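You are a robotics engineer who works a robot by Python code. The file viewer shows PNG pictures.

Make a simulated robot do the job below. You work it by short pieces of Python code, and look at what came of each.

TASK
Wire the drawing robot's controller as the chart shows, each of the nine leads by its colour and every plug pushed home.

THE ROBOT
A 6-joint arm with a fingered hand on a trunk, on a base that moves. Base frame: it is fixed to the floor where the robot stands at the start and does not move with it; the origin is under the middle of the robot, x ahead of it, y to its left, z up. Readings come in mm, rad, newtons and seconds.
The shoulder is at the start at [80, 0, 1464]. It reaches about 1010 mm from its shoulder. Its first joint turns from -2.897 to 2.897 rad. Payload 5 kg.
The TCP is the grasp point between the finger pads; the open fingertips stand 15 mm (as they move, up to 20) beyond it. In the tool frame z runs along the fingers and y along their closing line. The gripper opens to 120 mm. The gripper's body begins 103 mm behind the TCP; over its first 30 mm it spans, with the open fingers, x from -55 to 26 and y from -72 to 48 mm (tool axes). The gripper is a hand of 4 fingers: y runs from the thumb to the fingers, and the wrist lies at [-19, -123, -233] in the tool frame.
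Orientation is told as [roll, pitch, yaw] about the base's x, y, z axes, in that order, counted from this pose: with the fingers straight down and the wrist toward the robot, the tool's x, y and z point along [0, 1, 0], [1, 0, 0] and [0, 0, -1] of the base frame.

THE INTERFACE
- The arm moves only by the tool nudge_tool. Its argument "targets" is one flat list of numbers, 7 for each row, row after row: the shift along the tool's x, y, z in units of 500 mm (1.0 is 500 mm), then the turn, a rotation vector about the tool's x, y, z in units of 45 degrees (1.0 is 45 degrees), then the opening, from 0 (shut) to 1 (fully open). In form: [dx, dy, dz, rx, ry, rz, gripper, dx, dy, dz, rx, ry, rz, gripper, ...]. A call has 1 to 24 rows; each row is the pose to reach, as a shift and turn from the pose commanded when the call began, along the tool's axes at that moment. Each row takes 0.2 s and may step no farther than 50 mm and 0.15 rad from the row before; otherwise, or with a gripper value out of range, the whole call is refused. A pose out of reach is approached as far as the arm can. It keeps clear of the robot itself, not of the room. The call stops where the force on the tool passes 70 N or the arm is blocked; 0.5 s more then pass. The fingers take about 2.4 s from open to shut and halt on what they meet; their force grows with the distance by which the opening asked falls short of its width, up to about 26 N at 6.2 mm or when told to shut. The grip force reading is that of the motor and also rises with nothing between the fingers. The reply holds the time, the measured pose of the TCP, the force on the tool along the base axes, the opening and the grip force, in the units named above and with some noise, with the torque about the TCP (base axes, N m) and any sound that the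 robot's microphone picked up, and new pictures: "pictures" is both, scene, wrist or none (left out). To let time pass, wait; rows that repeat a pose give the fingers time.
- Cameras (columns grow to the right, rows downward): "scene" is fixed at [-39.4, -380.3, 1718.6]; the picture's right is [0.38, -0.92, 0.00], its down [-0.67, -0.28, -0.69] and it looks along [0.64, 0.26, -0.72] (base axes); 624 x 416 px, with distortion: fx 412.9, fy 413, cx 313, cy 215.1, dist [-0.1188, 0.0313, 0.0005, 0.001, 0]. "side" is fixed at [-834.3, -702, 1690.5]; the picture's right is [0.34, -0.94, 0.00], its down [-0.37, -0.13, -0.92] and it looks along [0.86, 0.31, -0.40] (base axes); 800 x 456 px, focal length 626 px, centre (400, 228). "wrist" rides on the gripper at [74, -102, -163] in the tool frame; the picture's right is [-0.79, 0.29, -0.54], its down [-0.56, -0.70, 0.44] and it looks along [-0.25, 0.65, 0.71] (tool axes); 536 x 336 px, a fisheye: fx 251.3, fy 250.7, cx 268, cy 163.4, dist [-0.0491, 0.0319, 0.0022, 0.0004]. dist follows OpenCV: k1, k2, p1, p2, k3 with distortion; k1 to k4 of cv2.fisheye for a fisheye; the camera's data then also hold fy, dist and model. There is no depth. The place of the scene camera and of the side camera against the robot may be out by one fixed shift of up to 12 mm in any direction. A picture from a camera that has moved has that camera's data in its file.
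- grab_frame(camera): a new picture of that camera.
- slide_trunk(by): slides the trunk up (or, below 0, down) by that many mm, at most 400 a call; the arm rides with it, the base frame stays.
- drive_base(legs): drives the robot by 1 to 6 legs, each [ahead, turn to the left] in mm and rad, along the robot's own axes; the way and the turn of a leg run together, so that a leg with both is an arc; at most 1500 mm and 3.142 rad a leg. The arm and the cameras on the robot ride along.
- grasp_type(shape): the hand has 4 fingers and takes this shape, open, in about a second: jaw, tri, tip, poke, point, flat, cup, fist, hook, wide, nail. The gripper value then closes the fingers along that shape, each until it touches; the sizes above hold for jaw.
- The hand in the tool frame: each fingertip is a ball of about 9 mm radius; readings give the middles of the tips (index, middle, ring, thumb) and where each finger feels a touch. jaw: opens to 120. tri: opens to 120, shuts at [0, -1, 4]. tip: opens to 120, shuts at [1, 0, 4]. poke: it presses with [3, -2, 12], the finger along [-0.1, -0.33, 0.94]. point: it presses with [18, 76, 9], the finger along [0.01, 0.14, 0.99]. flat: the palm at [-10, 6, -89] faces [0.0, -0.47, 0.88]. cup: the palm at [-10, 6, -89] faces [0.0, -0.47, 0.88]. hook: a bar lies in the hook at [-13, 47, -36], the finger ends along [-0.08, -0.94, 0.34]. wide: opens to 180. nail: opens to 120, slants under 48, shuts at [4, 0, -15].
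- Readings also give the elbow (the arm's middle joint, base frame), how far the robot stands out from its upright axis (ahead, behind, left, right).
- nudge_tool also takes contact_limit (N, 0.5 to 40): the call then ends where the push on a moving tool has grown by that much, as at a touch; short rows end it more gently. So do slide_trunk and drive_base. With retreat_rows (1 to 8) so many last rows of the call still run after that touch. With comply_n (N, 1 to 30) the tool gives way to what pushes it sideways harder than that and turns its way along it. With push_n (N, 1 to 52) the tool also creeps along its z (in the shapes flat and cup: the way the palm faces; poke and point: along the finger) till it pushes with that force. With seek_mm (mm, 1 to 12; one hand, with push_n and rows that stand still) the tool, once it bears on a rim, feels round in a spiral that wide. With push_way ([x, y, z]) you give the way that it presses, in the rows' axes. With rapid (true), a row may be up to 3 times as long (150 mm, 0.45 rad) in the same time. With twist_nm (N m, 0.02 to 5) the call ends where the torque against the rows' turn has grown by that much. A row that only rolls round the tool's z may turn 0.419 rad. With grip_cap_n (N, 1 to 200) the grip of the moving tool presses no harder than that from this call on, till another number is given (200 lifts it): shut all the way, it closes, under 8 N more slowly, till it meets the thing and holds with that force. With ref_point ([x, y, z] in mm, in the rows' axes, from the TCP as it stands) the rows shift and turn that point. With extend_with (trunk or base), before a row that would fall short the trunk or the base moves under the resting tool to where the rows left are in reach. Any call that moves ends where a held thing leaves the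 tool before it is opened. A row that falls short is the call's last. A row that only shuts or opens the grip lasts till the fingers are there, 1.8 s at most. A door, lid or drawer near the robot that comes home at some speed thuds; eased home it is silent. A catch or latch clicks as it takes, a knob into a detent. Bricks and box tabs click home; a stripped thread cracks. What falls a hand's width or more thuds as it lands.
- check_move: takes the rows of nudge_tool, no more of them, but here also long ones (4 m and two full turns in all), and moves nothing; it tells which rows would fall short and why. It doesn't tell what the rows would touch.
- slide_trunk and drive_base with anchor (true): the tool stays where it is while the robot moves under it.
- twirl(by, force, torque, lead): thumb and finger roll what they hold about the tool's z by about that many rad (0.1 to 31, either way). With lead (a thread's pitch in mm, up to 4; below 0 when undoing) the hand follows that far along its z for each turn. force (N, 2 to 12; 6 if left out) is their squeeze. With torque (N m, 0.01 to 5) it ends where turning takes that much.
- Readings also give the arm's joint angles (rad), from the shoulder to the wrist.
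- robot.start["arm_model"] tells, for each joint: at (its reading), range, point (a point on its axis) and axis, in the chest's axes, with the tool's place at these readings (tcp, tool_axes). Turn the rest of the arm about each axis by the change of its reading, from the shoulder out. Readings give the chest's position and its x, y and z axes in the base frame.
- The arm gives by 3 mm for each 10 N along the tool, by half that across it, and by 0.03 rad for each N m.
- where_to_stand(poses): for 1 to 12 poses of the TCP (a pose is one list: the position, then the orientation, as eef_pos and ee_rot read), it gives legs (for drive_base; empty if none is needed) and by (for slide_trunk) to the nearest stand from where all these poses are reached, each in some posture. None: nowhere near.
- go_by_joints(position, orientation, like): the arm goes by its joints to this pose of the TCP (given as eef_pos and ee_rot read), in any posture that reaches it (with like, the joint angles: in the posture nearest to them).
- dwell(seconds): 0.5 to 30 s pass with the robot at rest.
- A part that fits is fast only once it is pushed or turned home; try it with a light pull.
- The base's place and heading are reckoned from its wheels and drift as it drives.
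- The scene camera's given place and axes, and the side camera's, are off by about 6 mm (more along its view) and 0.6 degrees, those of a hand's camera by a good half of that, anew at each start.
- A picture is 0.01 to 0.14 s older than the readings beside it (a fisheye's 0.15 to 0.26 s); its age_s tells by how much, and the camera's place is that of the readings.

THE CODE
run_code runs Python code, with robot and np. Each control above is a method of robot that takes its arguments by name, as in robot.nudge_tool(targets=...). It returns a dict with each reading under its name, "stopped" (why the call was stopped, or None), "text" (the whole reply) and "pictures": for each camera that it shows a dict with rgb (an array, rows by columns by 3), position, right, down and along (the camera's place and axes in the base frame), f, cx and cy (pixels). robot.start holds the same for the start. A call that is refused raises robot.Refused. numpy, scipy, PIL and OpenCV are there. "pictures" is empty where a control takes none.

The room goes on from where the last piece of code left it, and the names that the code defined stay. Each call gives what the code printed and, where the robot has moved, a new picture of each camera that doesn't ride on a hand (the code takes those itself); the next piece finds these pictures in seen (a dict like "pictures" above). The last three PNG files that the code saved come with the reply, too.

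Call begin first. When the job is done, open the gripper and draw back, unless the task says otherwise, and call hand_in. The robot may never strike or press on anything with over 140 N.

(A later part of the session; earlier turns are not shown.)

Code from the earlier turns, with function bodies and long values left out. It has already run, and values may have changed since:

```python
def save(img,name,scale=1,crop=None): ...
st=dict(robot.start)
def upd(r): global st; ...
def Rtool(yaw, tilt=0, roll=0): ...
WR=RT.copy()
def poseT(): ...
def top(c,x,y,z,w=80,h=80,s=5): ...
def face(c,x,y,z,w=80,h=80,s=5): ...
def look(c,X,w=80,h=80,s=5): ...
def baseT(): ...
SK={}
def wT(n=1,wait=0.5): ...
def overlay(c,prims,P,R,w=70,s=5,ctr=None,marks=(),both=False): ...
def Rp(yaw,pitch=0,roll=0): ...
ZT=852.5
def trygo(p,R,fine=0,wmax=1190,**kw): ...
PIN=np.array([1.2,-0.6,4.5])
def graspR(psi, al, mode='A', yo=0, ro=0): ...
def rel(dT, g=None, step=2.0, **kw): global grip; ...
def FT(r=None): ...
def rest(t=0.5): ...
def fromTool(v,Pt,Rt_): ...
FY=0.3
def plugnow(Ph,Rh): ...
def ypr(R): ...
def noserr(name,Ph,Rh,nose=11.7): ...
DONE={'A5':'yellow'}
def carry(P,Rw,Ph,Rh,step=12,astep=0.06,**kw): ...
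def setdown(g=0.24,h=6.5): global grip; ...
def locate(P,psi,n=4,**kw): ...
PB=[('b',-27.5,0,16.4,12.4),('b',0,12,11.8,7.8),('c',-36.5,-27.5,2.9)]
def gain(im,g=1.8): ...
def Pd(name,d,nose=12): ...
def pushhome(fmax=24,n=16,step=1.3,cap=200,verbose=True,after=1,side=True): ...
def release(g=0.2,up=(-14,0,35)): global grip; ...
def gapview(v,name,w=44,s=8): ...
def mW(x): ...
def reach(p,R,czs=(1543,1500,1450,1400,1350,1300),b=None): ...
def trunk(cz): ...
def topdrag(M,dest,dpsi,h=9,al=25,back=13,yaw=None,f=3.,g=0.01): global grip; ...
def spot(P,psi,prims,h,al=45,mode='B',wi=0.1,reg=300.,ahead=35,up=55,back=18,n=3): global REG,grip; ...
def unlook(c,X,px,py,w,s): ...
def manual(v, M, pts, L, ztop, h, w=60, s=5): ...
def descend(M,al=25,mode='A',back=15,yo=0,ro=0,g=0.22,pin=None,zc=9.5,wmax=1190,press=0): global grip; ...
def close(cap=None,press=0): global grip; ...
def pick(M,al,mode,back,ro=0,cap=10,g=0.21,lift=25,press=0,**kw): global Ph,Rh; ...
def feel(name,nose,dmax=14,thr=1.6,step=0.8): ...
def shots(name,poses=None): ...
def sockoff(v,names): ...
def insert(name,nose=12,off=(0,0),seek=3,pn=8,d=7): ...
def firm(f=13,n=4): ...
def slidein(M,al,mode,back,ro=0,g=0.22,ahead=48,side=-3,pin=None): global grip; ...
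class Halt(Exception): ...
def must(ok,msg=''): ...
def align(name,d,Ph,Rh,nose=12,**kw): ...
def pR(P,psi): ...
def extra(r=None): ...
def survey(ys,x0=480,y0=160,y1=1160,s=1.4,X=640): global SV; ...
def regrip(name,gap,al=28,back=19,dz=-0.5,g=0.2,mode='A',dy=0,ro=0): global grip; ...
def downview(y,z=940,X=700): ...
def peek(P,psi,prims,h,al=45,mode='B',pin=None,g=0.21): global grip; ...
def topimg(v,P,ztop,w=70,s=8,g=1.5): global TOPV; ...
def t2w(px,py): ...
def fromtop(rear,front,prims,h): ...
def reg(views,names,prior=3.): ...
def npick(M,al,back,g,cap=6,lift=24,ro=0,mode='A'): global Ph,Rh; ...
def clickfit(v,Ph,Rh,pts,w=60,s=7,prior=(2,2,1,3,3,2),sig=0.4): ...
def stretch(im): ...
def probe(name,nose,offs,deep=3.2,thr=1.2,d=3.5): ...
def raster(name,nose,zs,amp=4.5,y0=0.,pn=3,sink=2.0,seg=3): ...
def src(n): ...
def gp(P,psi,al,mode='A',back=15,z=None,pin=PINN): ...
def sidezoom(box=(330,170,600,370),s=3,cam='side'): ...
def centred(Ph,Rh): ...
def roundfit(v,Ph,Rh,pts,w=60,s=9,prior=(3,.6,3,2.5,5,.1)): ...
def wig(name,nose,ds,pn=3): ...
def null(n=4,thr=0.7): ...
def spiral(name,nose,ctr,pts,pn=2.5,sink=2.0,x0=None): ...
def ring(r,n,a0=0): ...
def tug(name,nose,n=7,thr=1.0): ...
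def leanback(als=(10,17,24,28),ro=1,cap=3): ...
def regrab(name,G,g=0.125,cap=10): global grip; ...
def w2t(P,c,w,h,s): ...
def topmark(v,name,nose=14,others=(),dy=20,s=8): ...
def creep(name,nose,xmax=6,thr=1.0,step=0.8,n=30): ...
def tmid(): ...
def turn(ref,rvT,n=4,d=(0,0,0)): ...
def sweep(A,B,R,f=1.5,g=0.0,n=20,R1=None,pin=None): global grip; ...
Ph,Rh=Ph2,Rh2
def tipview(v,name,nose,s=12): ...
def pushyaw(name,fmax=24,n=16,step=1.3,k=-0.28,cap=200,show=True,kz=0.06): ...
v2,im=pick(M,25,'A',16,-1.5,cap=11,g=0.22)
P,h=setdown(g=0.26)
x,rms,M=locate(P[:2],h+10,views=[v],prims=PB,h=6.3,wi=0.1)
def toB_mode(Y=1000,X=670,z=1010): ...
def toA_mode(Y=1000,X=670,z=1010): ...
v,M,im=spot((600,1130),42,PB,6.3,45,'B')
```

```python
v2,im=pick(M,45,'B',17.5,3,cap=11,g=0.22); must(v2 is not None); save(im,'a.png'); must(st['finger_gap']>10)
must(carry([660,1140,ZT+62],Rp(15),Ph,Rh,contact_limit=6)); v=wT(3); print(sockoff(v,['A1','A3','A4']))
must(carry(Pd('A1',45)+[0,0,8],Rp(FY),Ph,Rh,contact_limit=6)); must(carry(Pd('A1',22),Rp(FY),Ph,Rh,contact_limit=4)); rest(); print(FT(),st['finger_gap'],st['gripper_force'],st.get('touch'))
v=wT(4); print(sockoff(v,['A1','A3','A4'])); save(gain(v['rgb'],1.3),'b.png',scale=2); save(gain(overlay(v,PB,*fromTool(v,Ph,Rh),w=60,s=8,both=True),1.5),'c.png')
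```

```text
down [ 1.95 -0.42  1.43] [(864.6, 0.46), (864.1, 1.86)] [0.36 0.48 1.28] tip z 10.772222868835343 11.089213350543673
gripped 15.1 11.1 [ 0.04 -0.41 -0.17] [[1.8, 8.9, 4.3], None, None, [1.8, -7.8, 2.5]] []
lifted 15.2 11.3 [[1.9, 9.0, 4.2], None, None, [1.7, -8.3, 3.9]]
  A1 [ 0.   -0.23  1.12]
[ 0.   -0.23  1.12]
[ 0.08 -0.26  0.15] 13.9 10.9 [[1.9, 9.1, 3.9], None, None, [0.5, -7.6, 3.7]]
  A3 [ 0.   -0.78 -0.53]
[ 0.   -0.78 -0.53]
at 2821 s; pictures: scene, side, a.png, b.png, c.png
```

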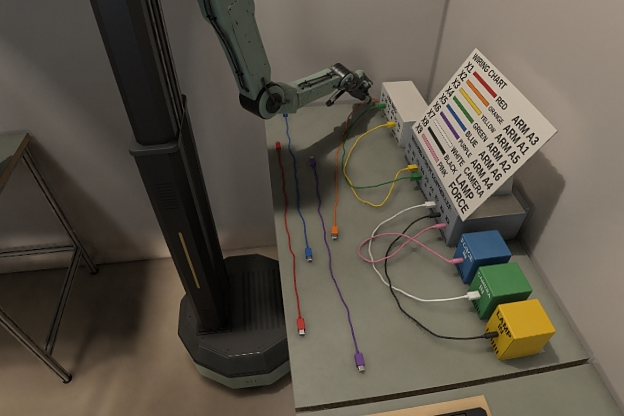

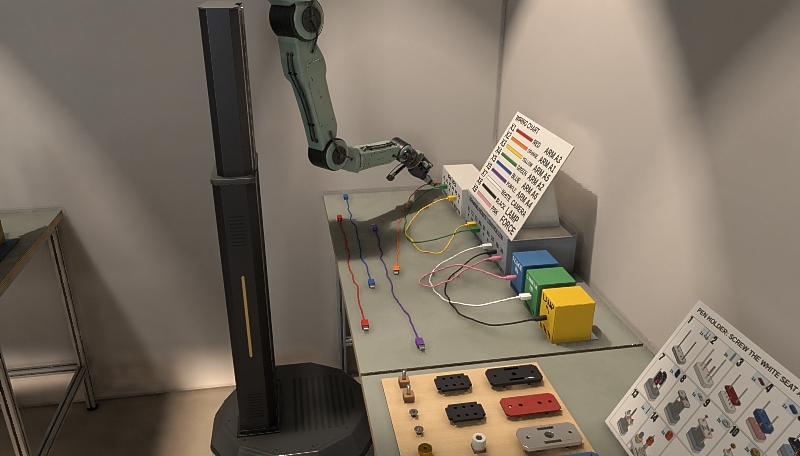

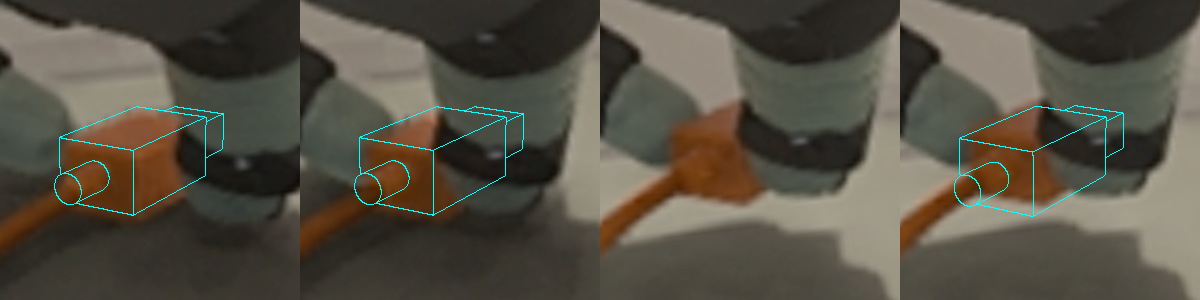

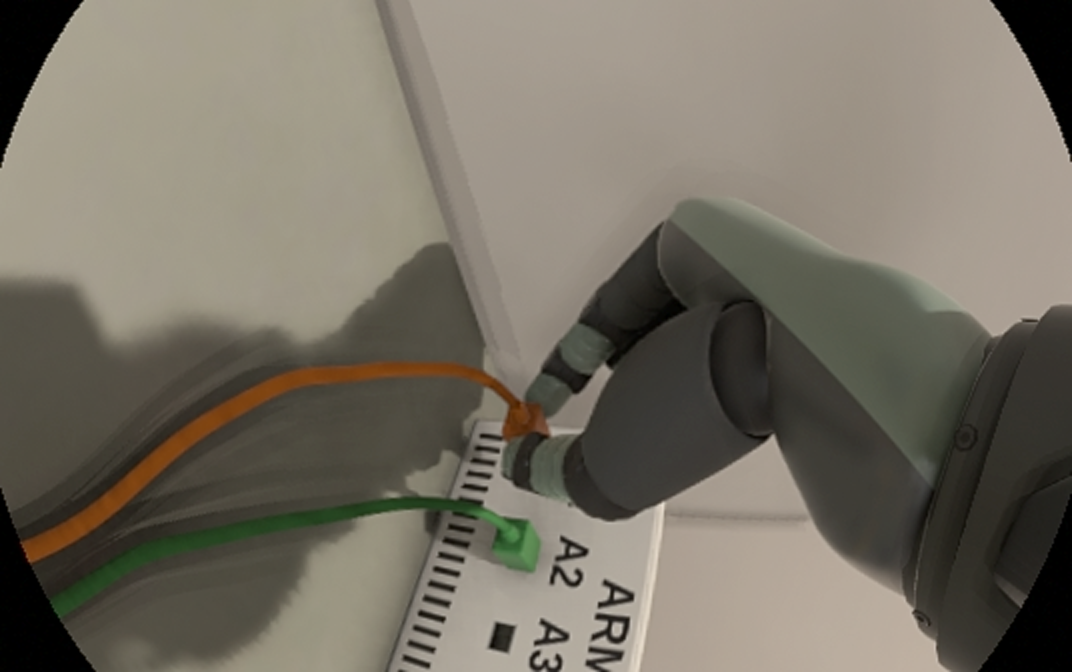

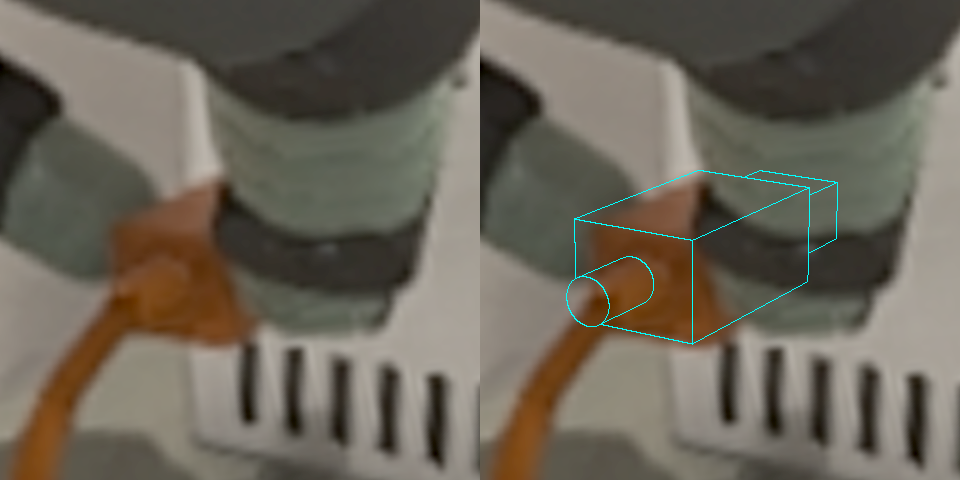

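```python
Ph,Rh=centred(Ph,Rh)
save(gain(overlay(v,PB,*fromTool(v,Ph,Rh),w=60,s=8,both=True),1.5),'c.png')
e0,e1=insert('A1',off=(0,0.8),seek=3.5); print(st.get('touch'))
```

```text
axis at pinch (tool) [3.72 0.27 6.5 ] mid [1.52 0.27 4.3 ] back 17.19391307785937
aligned [-7.88  1.05  0.57]
touch True [-2.26 -1.23  1.37] [-1.36 -0.15 -0.2 ]
['the tool went since the first touch: [3.2, -4.4, 1.0]', 'stopped in row 6: it sank and bears again, or is held from two sides; the commanded pose is now the measured one']
after seek [2.63 0.54 2.09] [-4.29 -0.27  0.73] 14.4 11.4
[[2.1, 8.5, 3.7], None, None, [2.0, -9.1, 3.6]]
at 2843 s; pictures: scene, side, c.png
```

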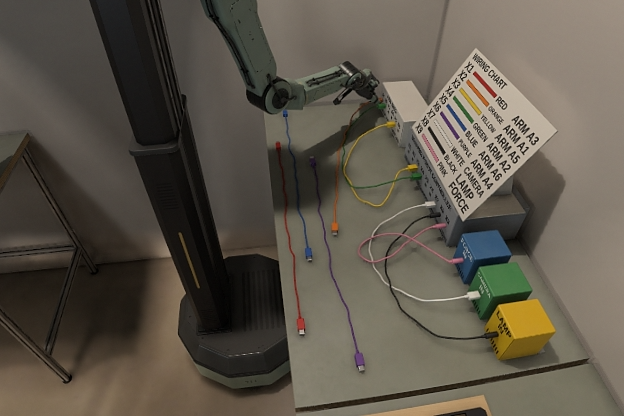

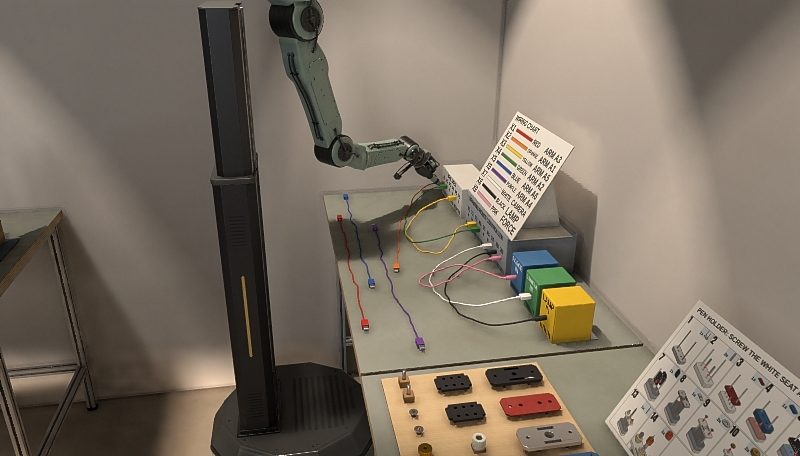

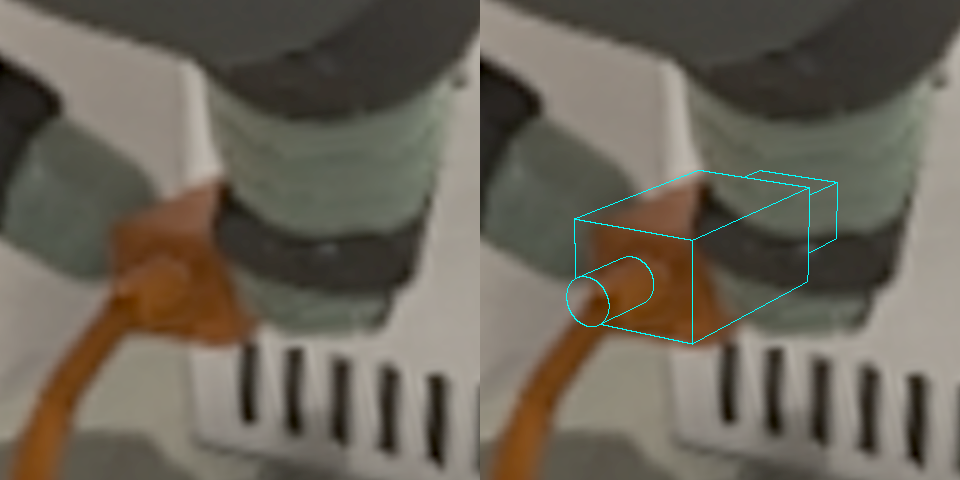

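```python
ok=pushhome(fmax=22,n=18); print(ok,noserr('A1',Ph,Rh,12),st.get('touch'),np.array(st['torque'])@WR)
v=wT(3); save(gain(look(v,SK['A1']-[15,15,0],90,70,8),1.5),'a.png')
```

```text
[0.05 0.09 0.  ] [-4.34 -1.47  0.17] 14.6 26.2 []
[ 0.24  0.21 -0.1 ] [-6.8  -1.32  0.33] 14.7 26.2 []
[ 0.51 -1.11 -0.7 ] [-9.83 -0.9   1.01] 14.7 25.9 []
[ 2.44 -0.38  0.  ] [-11.47  -0.17   1.13] 14.8 25.7 []
[ 4.74 -0.22  0.6 ] [-9.5  -0.69  0.61] 14.7 25.6 []
[ 5.83 -1.32 -0.8 ] [-9.6  -1.04  0.35] 14.7 25.7 ['heard: snap']
[ 5.36 -0.93  0.  ] [-11.3   -1.71   0.45] 14.7 25.4 []
True [ 8.11 -0.48  1.5 ] [[2.7, 9.1, 3.2], None, None, [1.9, -7.8, 2.4]] [-0.02  0.04 -0.04]
at 2853 s; pictures: scene, side, a.png
```

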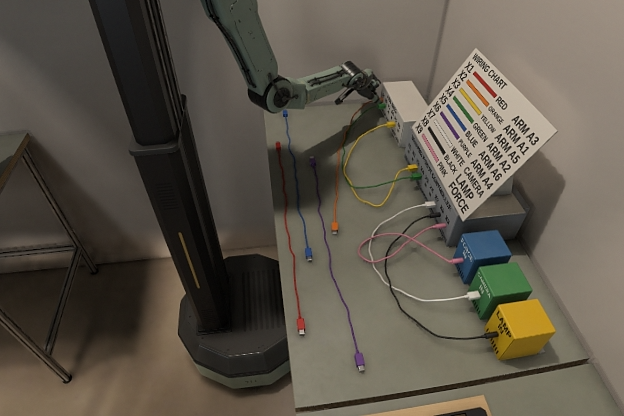

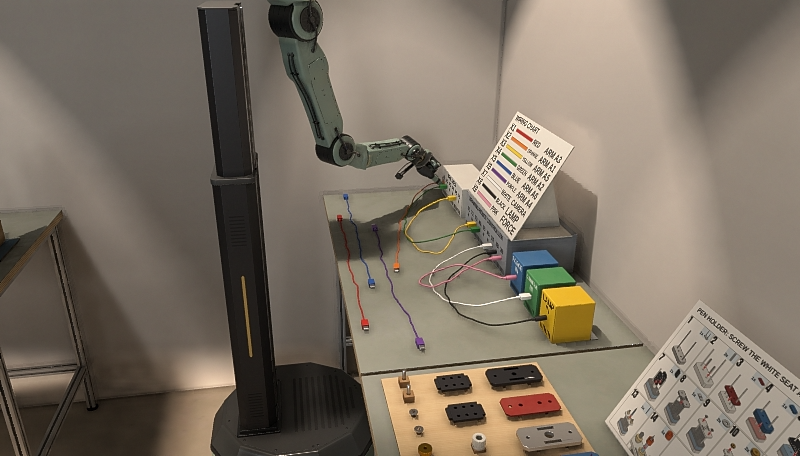

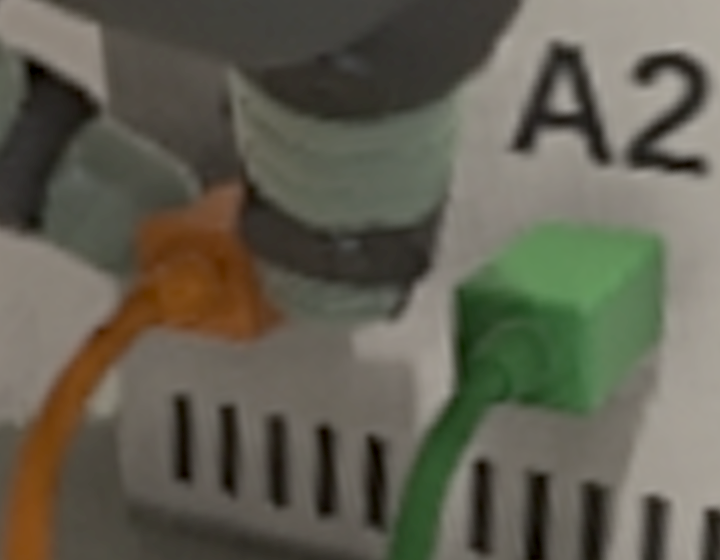

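```python
firm(15); release(g=0.2,up=(-25,0,35)); DONE['A1']='orange'
rel([-20,-20,40],step=8); v=wT(4); save(gain(look(v,SK['A1']-[15,20,0],90,70,8),1.5),'a.png')
must(trygo([660,900,1010.],Rtool(45,-15))); must(trygo([660,750,1010.],Rtool(10,-20)))
r=upd(robot.drive_base(legs=[[-185,0]])); print(r['stopped'],baseT(),poseT()[0]); trunk(1500)
must(trygo([480,600,970.],graspR(-95,45,'B')))
v=wT(3); save(gain(top(v,470,560,ZT+6,240,200,3),1.3),'b.png')
```

```text
firm [-15.91  -1.48  -0.05] []
release at [-12.57  -1.53   0.84]
None (np.float64(-43.34353785998127), np.float64(743.4228861998939), np.float64(0.2842766449336409)) [ 474.37  749.56 1010.1 ]
trunk 1501.0 None [ 474.35  750.5  1009.8 ]
at 2877 s; pictures: scene, side, a.png, b.png
```

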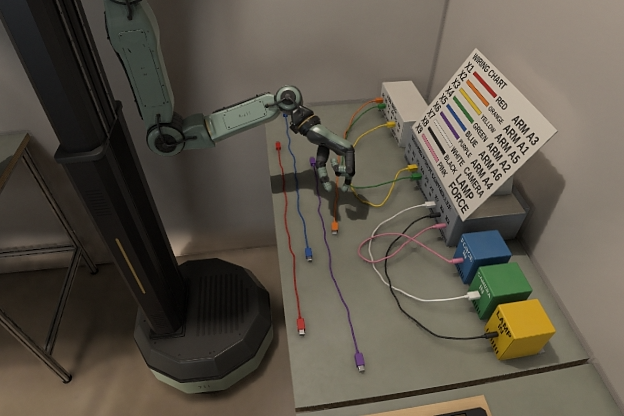

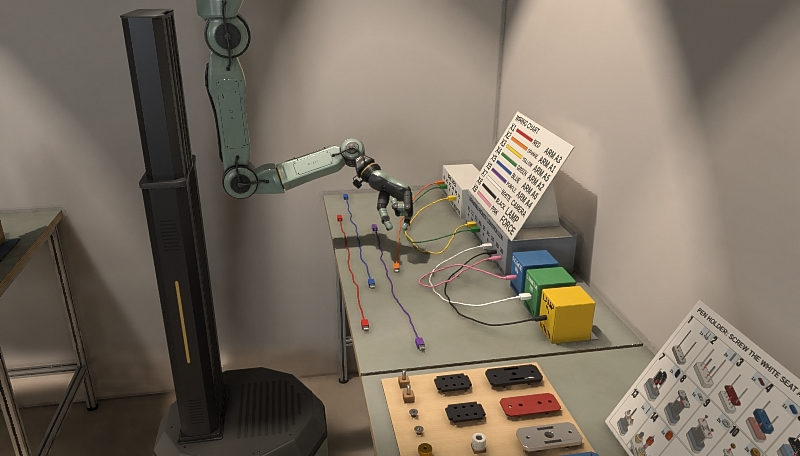

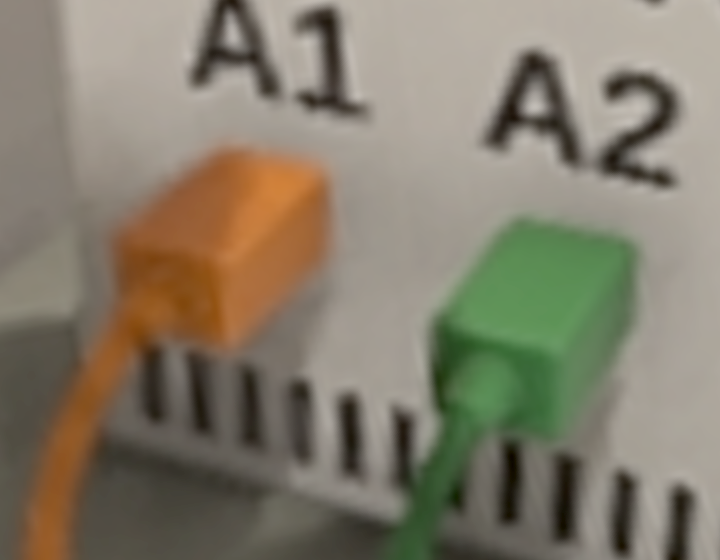

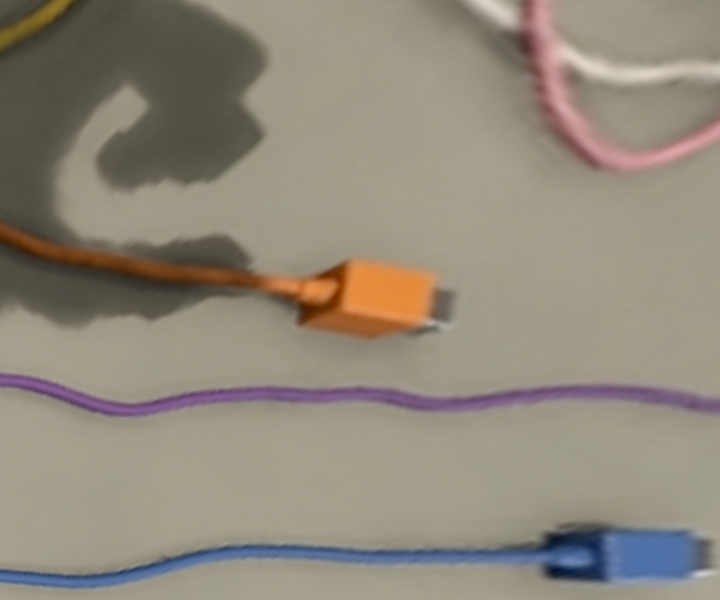

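```python
v,M,im0=spot((468,541),-98,PB,6.3,45,'B'); must(v is not None); save(im0,'b.png')
print(M[1],ypr(M[2]))
```

```text
spot [467.65 546.54 -98.59] [22.6]
[467.65 546.54 858.8 ] [-98.59  -0.     0.  ]
at 2878 s; pictures: scene, side, b.png
```

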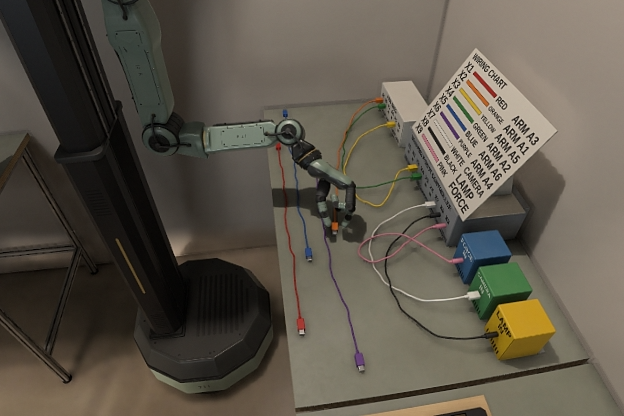

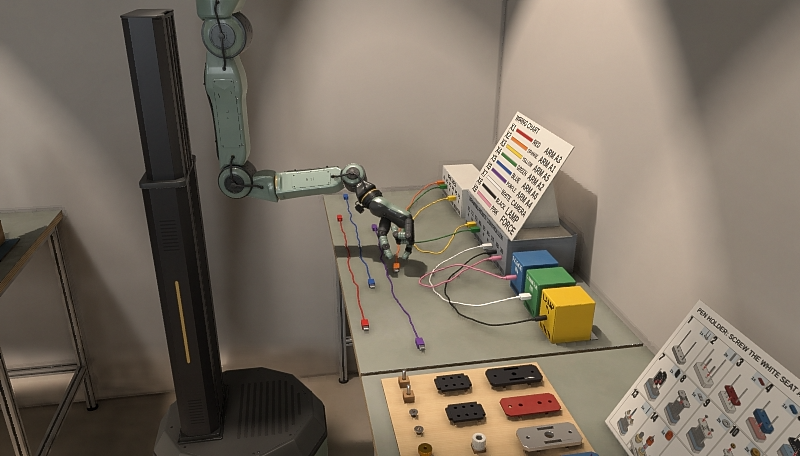

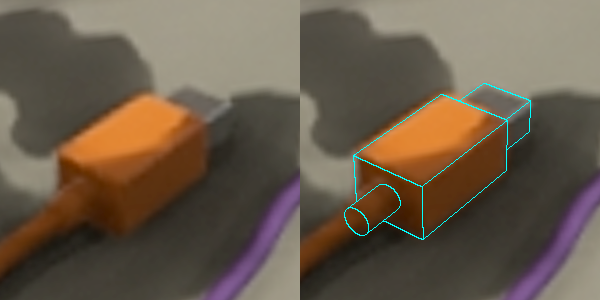

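```python
v2,im=pick(M,45,'B',17.5,3,cap=11,g=0.22); must(v2 is not None); save(im,'a.png'); must(st['finger_gap']>10); Ph,Rh=centred(Ph,Rh)
must(carry([480,570,ZT+85],Rp(-75),Ph,Rh,contact_limit=6))
r=upd(robot.drive_base(legs=[[120,0]],contact_limit=6)); print(r['stopped'],baseT(),plugnow(Ph,Rh)[0]); must(not r['stopped'])
RV=[]
must(carry([650,670,ZT+90],Rp(-40),Ph,Rh,contact_limit=6)); RV.append(wT(3))
must(carry([670,780,ZT+75],Rp(-5),Ph,Rh,contact_limit=6)); RV.append(wT(3))
must(carry(Pd('X2',45)+[0,0,8],Rp(FY),Ph,Rh,contact_limit=6)); RV.append(wT(3))
for vv in RV: print(sockoff(vv,['X1','X2','X5','X6','A6']))
d=reg(RV,['X1','X2','X5','X6']); v=RV[-1]
save(gain(v['rgb'],1.3),'b.png',scale=2); save(gain(overlay(v,PB,*fromTool(v,Ph,Rh),w=60,s=8,both=True),1.5),'c.png'); print(st['finger_gap'],st['gripper_force'])
```

```text
down [0.8  0.22 0.51] [(864.1, 1.12), (863.7, 2.82)] [ 0.07 -0.18  1.87] tip z 10.607889616053285 9.418886557607834
gripped 12.1 10.4 [-0.15  0.12  0.63] [[2.0, 7.1, 6.1], None, None, [0.0, -10.0, 4.3]] []
lifted 12.1 10.7 [[1.5, 6.6, 4.8], None, None, [1.6, -9.5, 3.5]]
axis at pinch (tool) [ 3.12 -1.46  5.97] mid [ 1.05 -1.88  3.9 ] back 17.64513455519596
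None (np.float64(79.70514194016212), np.float64(738.3482039988305), np.float64(0.2842766449336409)) [601.69 572.44 937.61]
None
None
None
12.0 10.8
at 2921 s; pictures: scene, side, a.png, b.png, c.png
```

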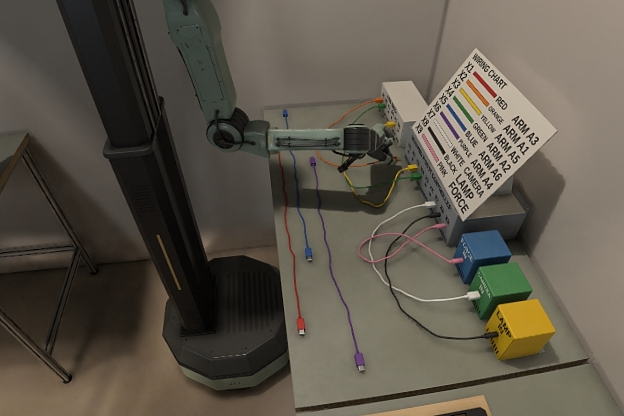

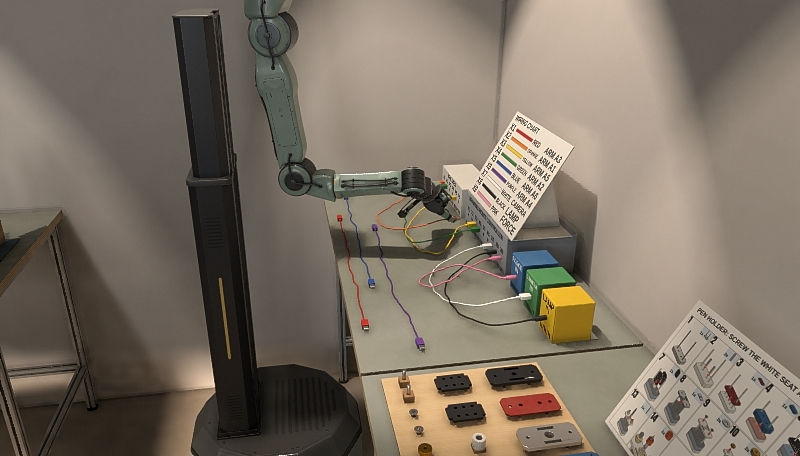

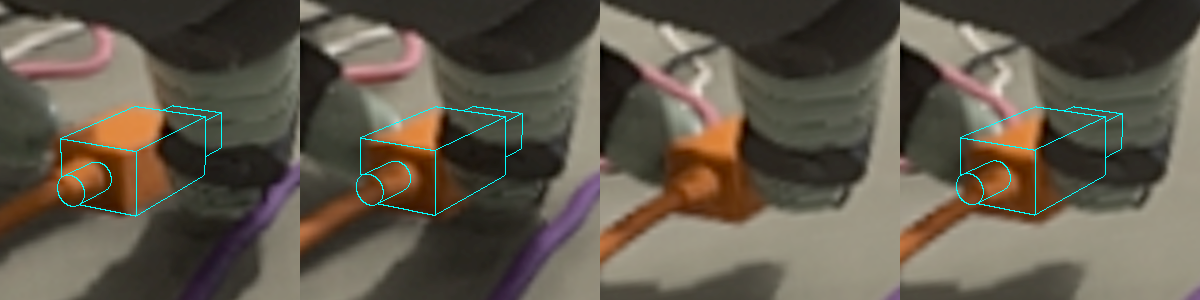

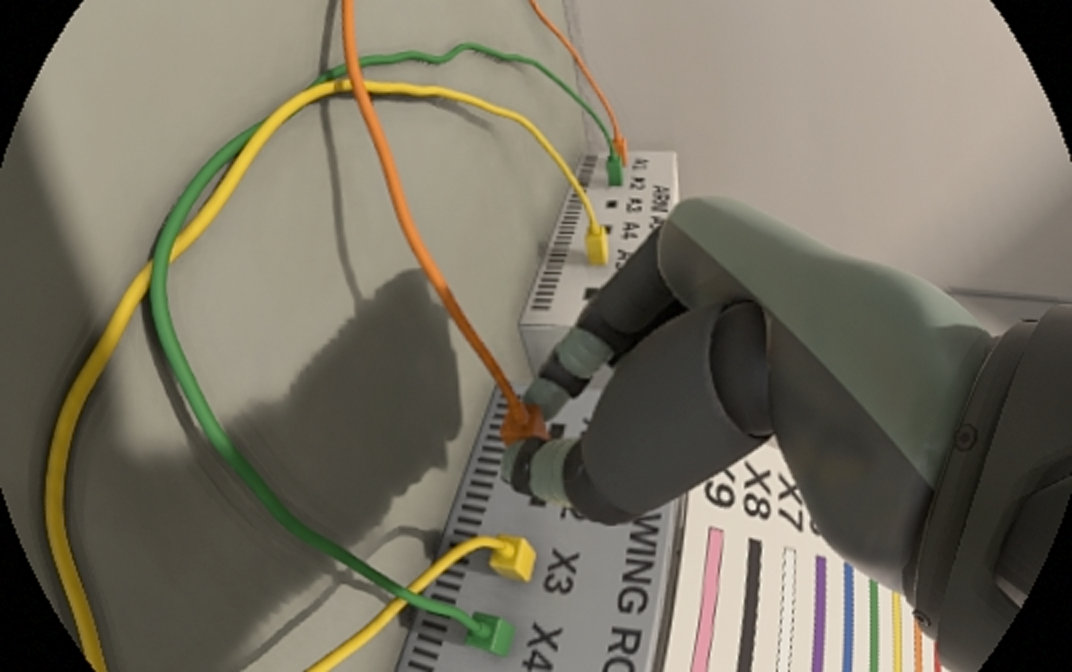

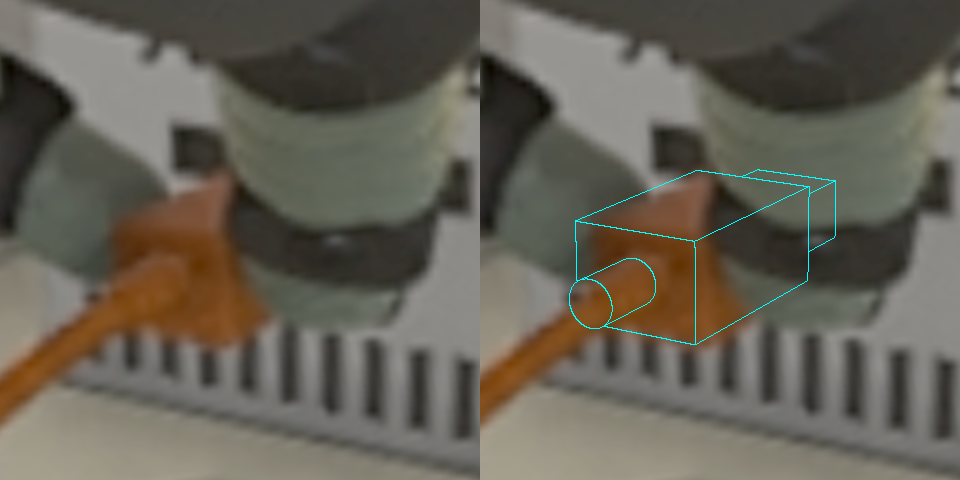

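```python
must(carry(Pd('X2',24),Rp(FY),Ph,Rh,contact_limit=4)); v=wT(4)
save(gain(np.hstack([overlay(v,PB[:1],SK[k]+[0,0,0.5],Rp(FY),w=50,s=8) for k in ('X3','X4')]+[face(v,*SK['X1'],50,50,8)]),1.4),'a.png'); print(sockoff(v,['X1','X5']))
```

```text
None
at 2923 s; pictures: scene, side, a.png
```

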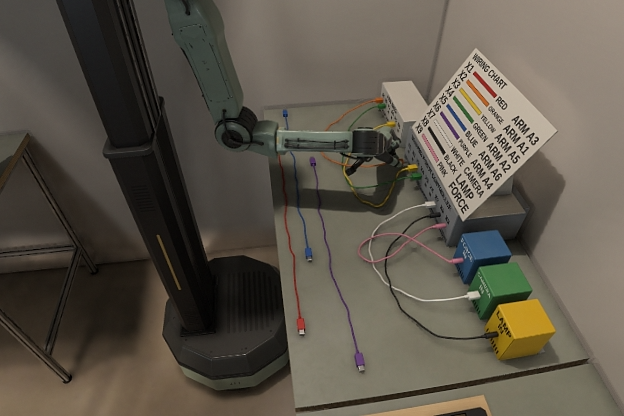

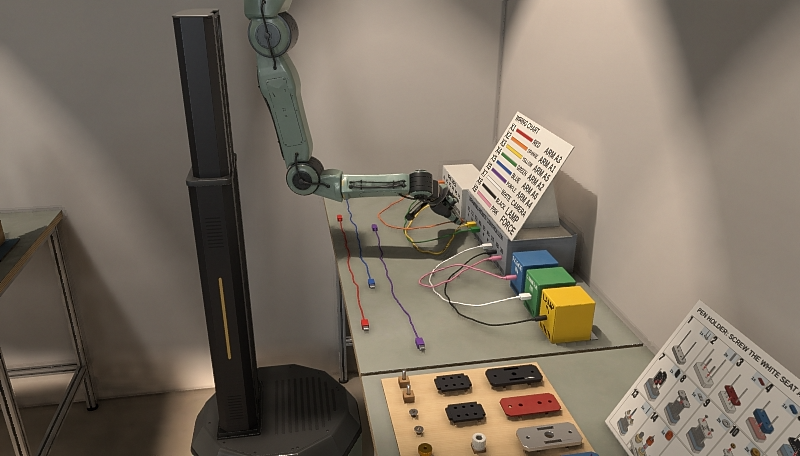

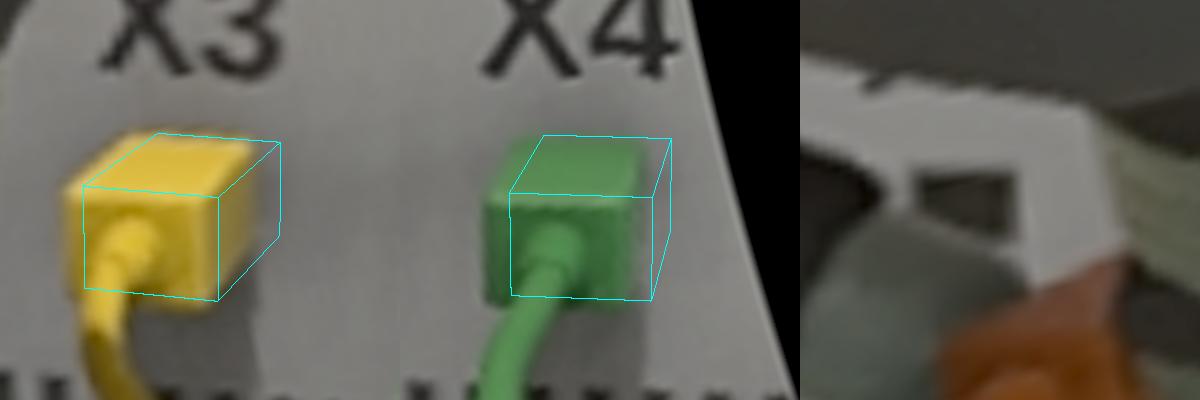

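```python
for k in SK: SK[k]=SK[k]+np.array([1.0,3.1,0])
Ph=Ph+Rh[:,0]*2.5
e0,e1=insert('X2',off=(0,1.2),seek=3.5); print(st.get('touch'))
if e1[0]-e0[0]>2.5 or e0[0]>2.5:
    ok=pushhome(fmax=22,n=18); print(ok,noserr('X2',Ph,Rh,12),st.get('touch'))
v=wT(3); save(gain(look(v,SK['X2']-[15,15,0],90,70,8),1.5),'a.png')
```

```text
aligned [-6.49  0.94  2.17]
touch True [2.2  0.26 2.47] [-1.38  0.55 -0.45]
['the tool went since the first touch: [3.2, -4.3, 0.7]']
after seek [8.35 1.65 2.99] [-8.32  0.67 -0.5 ] 12.5 11.2
[[1.8, 7.4, 5.1], None, None, [0.5, -9.3, 3.8]]
[0.1  0.17 0.  ] [-9.25  0.17 -0.72] 11.9 25.8 []
[ 0.41  0.11 -0.4 ] [-12.44   0.18   0.24] 11.9 25.6 []
[ 0.86  0.08 -0.4 ] [-14.78   0.54   0.12] 12.2 25.7 []
[ 1.4  -1.17 -0.3 ] [-16.72   0.91   0.27] 12.2 26.0 []
[ 1.59 -1.04 -0.1 ] [-17.47   0.1    0.36] 12.1 26.5 []
[ 1.41 -0.36  1.2 ] [-18.67   0.78   0.29] 12.1 25.8 []
[ 3.38 -0.36  0.8 ] [-19.31   0.11  -0.55] 12.1 26.0 []
[ 3.39 -0.94  0.4 ] [-20.73  -0.11  -0.35] 12.1 26.5 []
[ 4.18 -1.17 -0.4 ] [-21.46  -0.18   0.02] 12.1 26.1 []
[ 4.79 -0.13 -0.2 ] [-21.34  -0.5    0.02] 12.1 25.7 ['heard: snap']
[ 6.2  -0.49 -0.6 ] [-22.2   -0.44   1.07] 12.2 25.5 []
True [14.9   1.15  1.96] [[1.7, 7.9, 3.6], None, None, [2.0, -9.0, 3.4]]
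at 2964 s; pictures: scene, side, a.png
```

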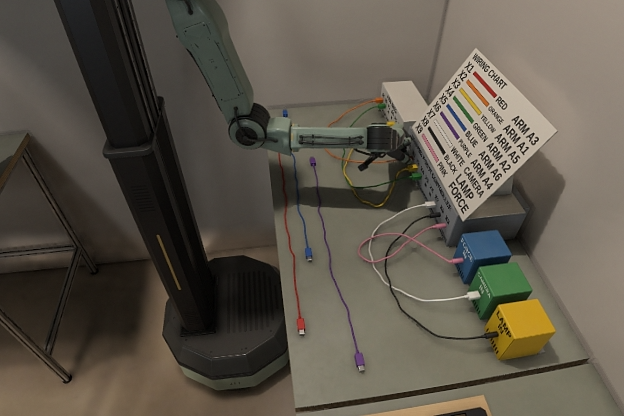

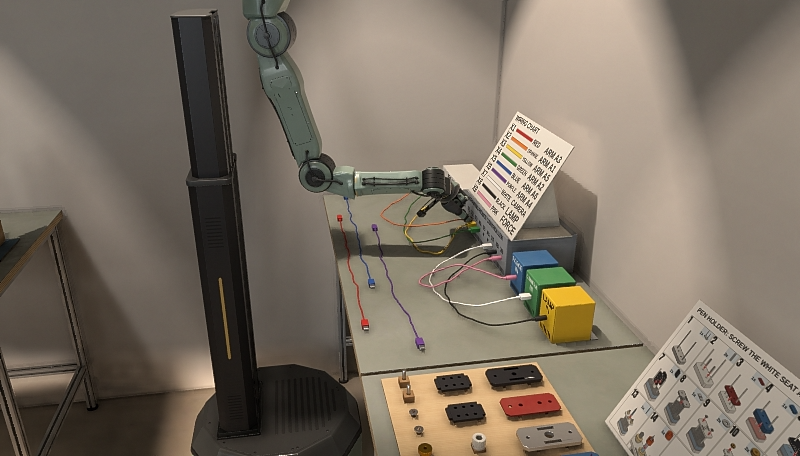

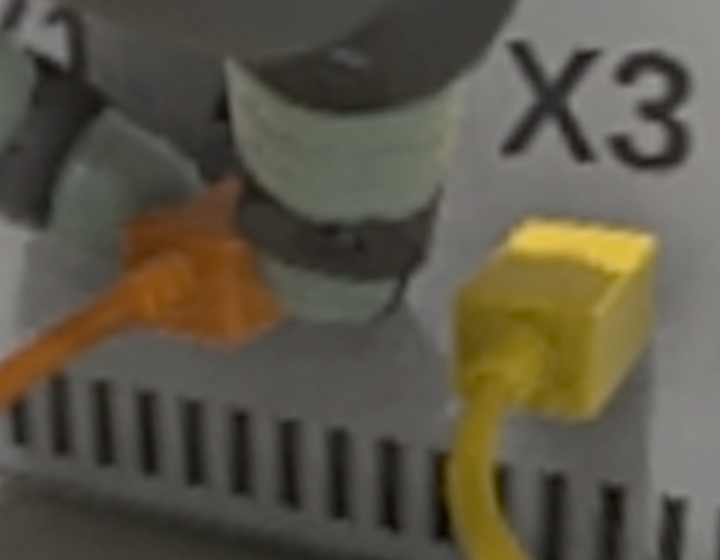

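```python
release(g=0.2,up=(-25,0,35)); DONE['X2']='orange'
rel([-20,-20,40],step=8); v=wT(4); save(gain(look(v,SK['X2']-[15,20,0],90,70,8),1.5),'a.png')
must(trygo([660,820,1010.],Rtool(60,-20))); must(trygo([660,860,1010.],Rtool(10,5)))
RV=[wT(3)]; d=reg(RV,['A3','A4','A6','X1'])
r=upd(robot.drive_base(legs=[[-130,0]])); print(r['stopped'],baseT(),poseT()[0])
must(trygo([480,860,970.],graspR(90,25,'A'))); v=wT(3); save(gain(top(v,480,960,ZT+6,400,280,2.4),1.3),'b.png')
v,M,im0=spot((446,888),90,PB,6.3,25,'A'); must(v is not None); save(im0,'c.png')
```

```text
release at [-16.45  -0.12  -0.67]
None (np.float64(-49.36239982743712), np.float64(741.8438673220103), np.float64(0.6853471015252097)) [ 534.8   861.69 1010.6 ]
spot [447.12 877.03  90.58] [6.0]
at 2984 s; pictures: scene, side, a.png, b.png, c.png
```

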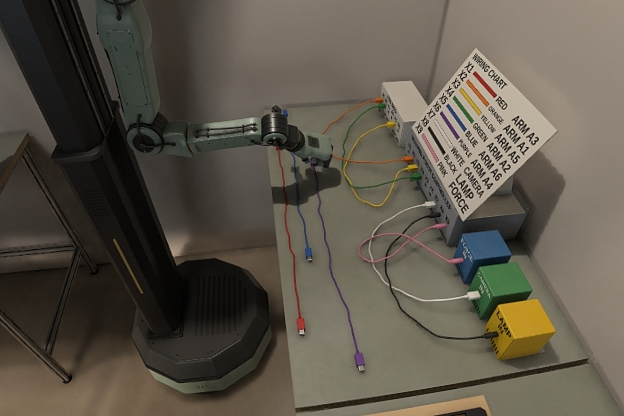

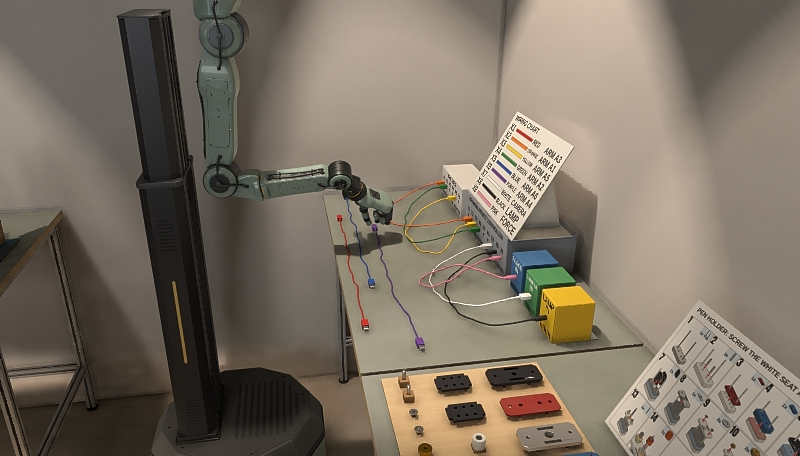

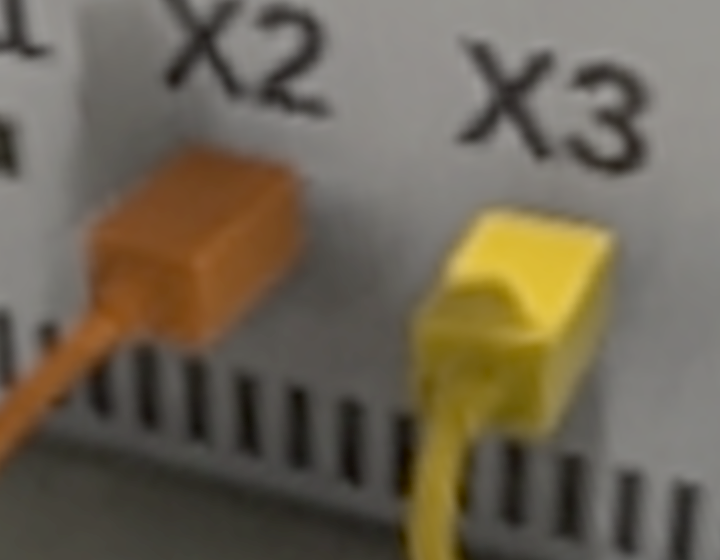

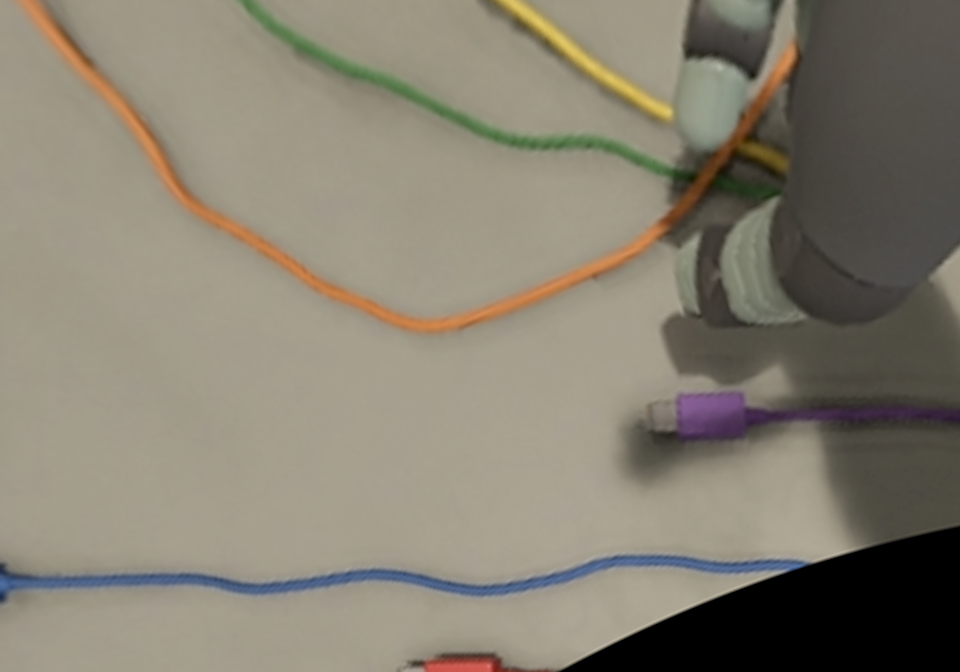

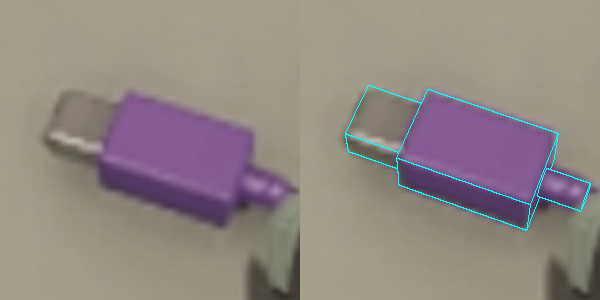

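```python
v2,im=pick(M,25,'A',16.5,-1.5,cap=11,g=0.22); must(v2 is not None); save(im,'a.png'); must(st['finger_gap']>10); Ph,Rh=centred(Ph,Rh)
must(carry([440,1000,ZT+45],Rp(90),Ph,Rh,contact_limit=6)); must(carry([445,1160,ZT+70],Rp(90),Ph,Rh,contact_limit=6)); print(FT(),st['finger_gap'],st['gripper_force'])
a=sidezoom((270,100,480,380),2,'scene')
must(carry([500,1130,ZT+130],Rp(70),Ph,Rh,contact_limit=6))
r=upd(robot.drive_base(legs=[[120,0]],contact_limit=6)); print(r['stopped'],baseT(),plugnow(Ph,Rh)[0],FT()); must(not r['stopped'])
save(np.hstack([a,sidezoom((270,100,480,380),2,'scene')]),'b.png'); v=wT(3); save(gain(v['rgb'],1.3),'c.png',scale=2); print(sockoff(v,['A3','A4','A6']))
```

```text
down [ 0.48 -0.81  0.71] [(866.8, 0.35), (866.6, 2.13)] [0.6  0.04 1.3 ] tip z 10.59765444312734 9.815591163906106
gripped 12.0 11.0 [ 0.15  0.44 -0.06] [[1.9, 7.6, 4.9], None, None, [-0.1, -9.7, 4.0]] []
lifted 12.0 11.2 [[2.3, 6.4, 5.6], None, None, [0.3, -10.2, 3.5]]
axis at pinch (tool) [-0.71 -1.73  8.1 ] mid [ 1.1  -1.72  4.2 ] back 16.87989744437336
[-0.91 -0.16 -0.7 ] 11.9 11.1
None (np.float64(77.0364268497089), np.float64(740.7184275676078), np.float64(0.5707555424990431)) [ 619.16 1130.28  982.49] [-0.01 -0.22  0.6 ]
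None
at 3024 s; pictures: scene, side, a.png, b.png, c.png
```

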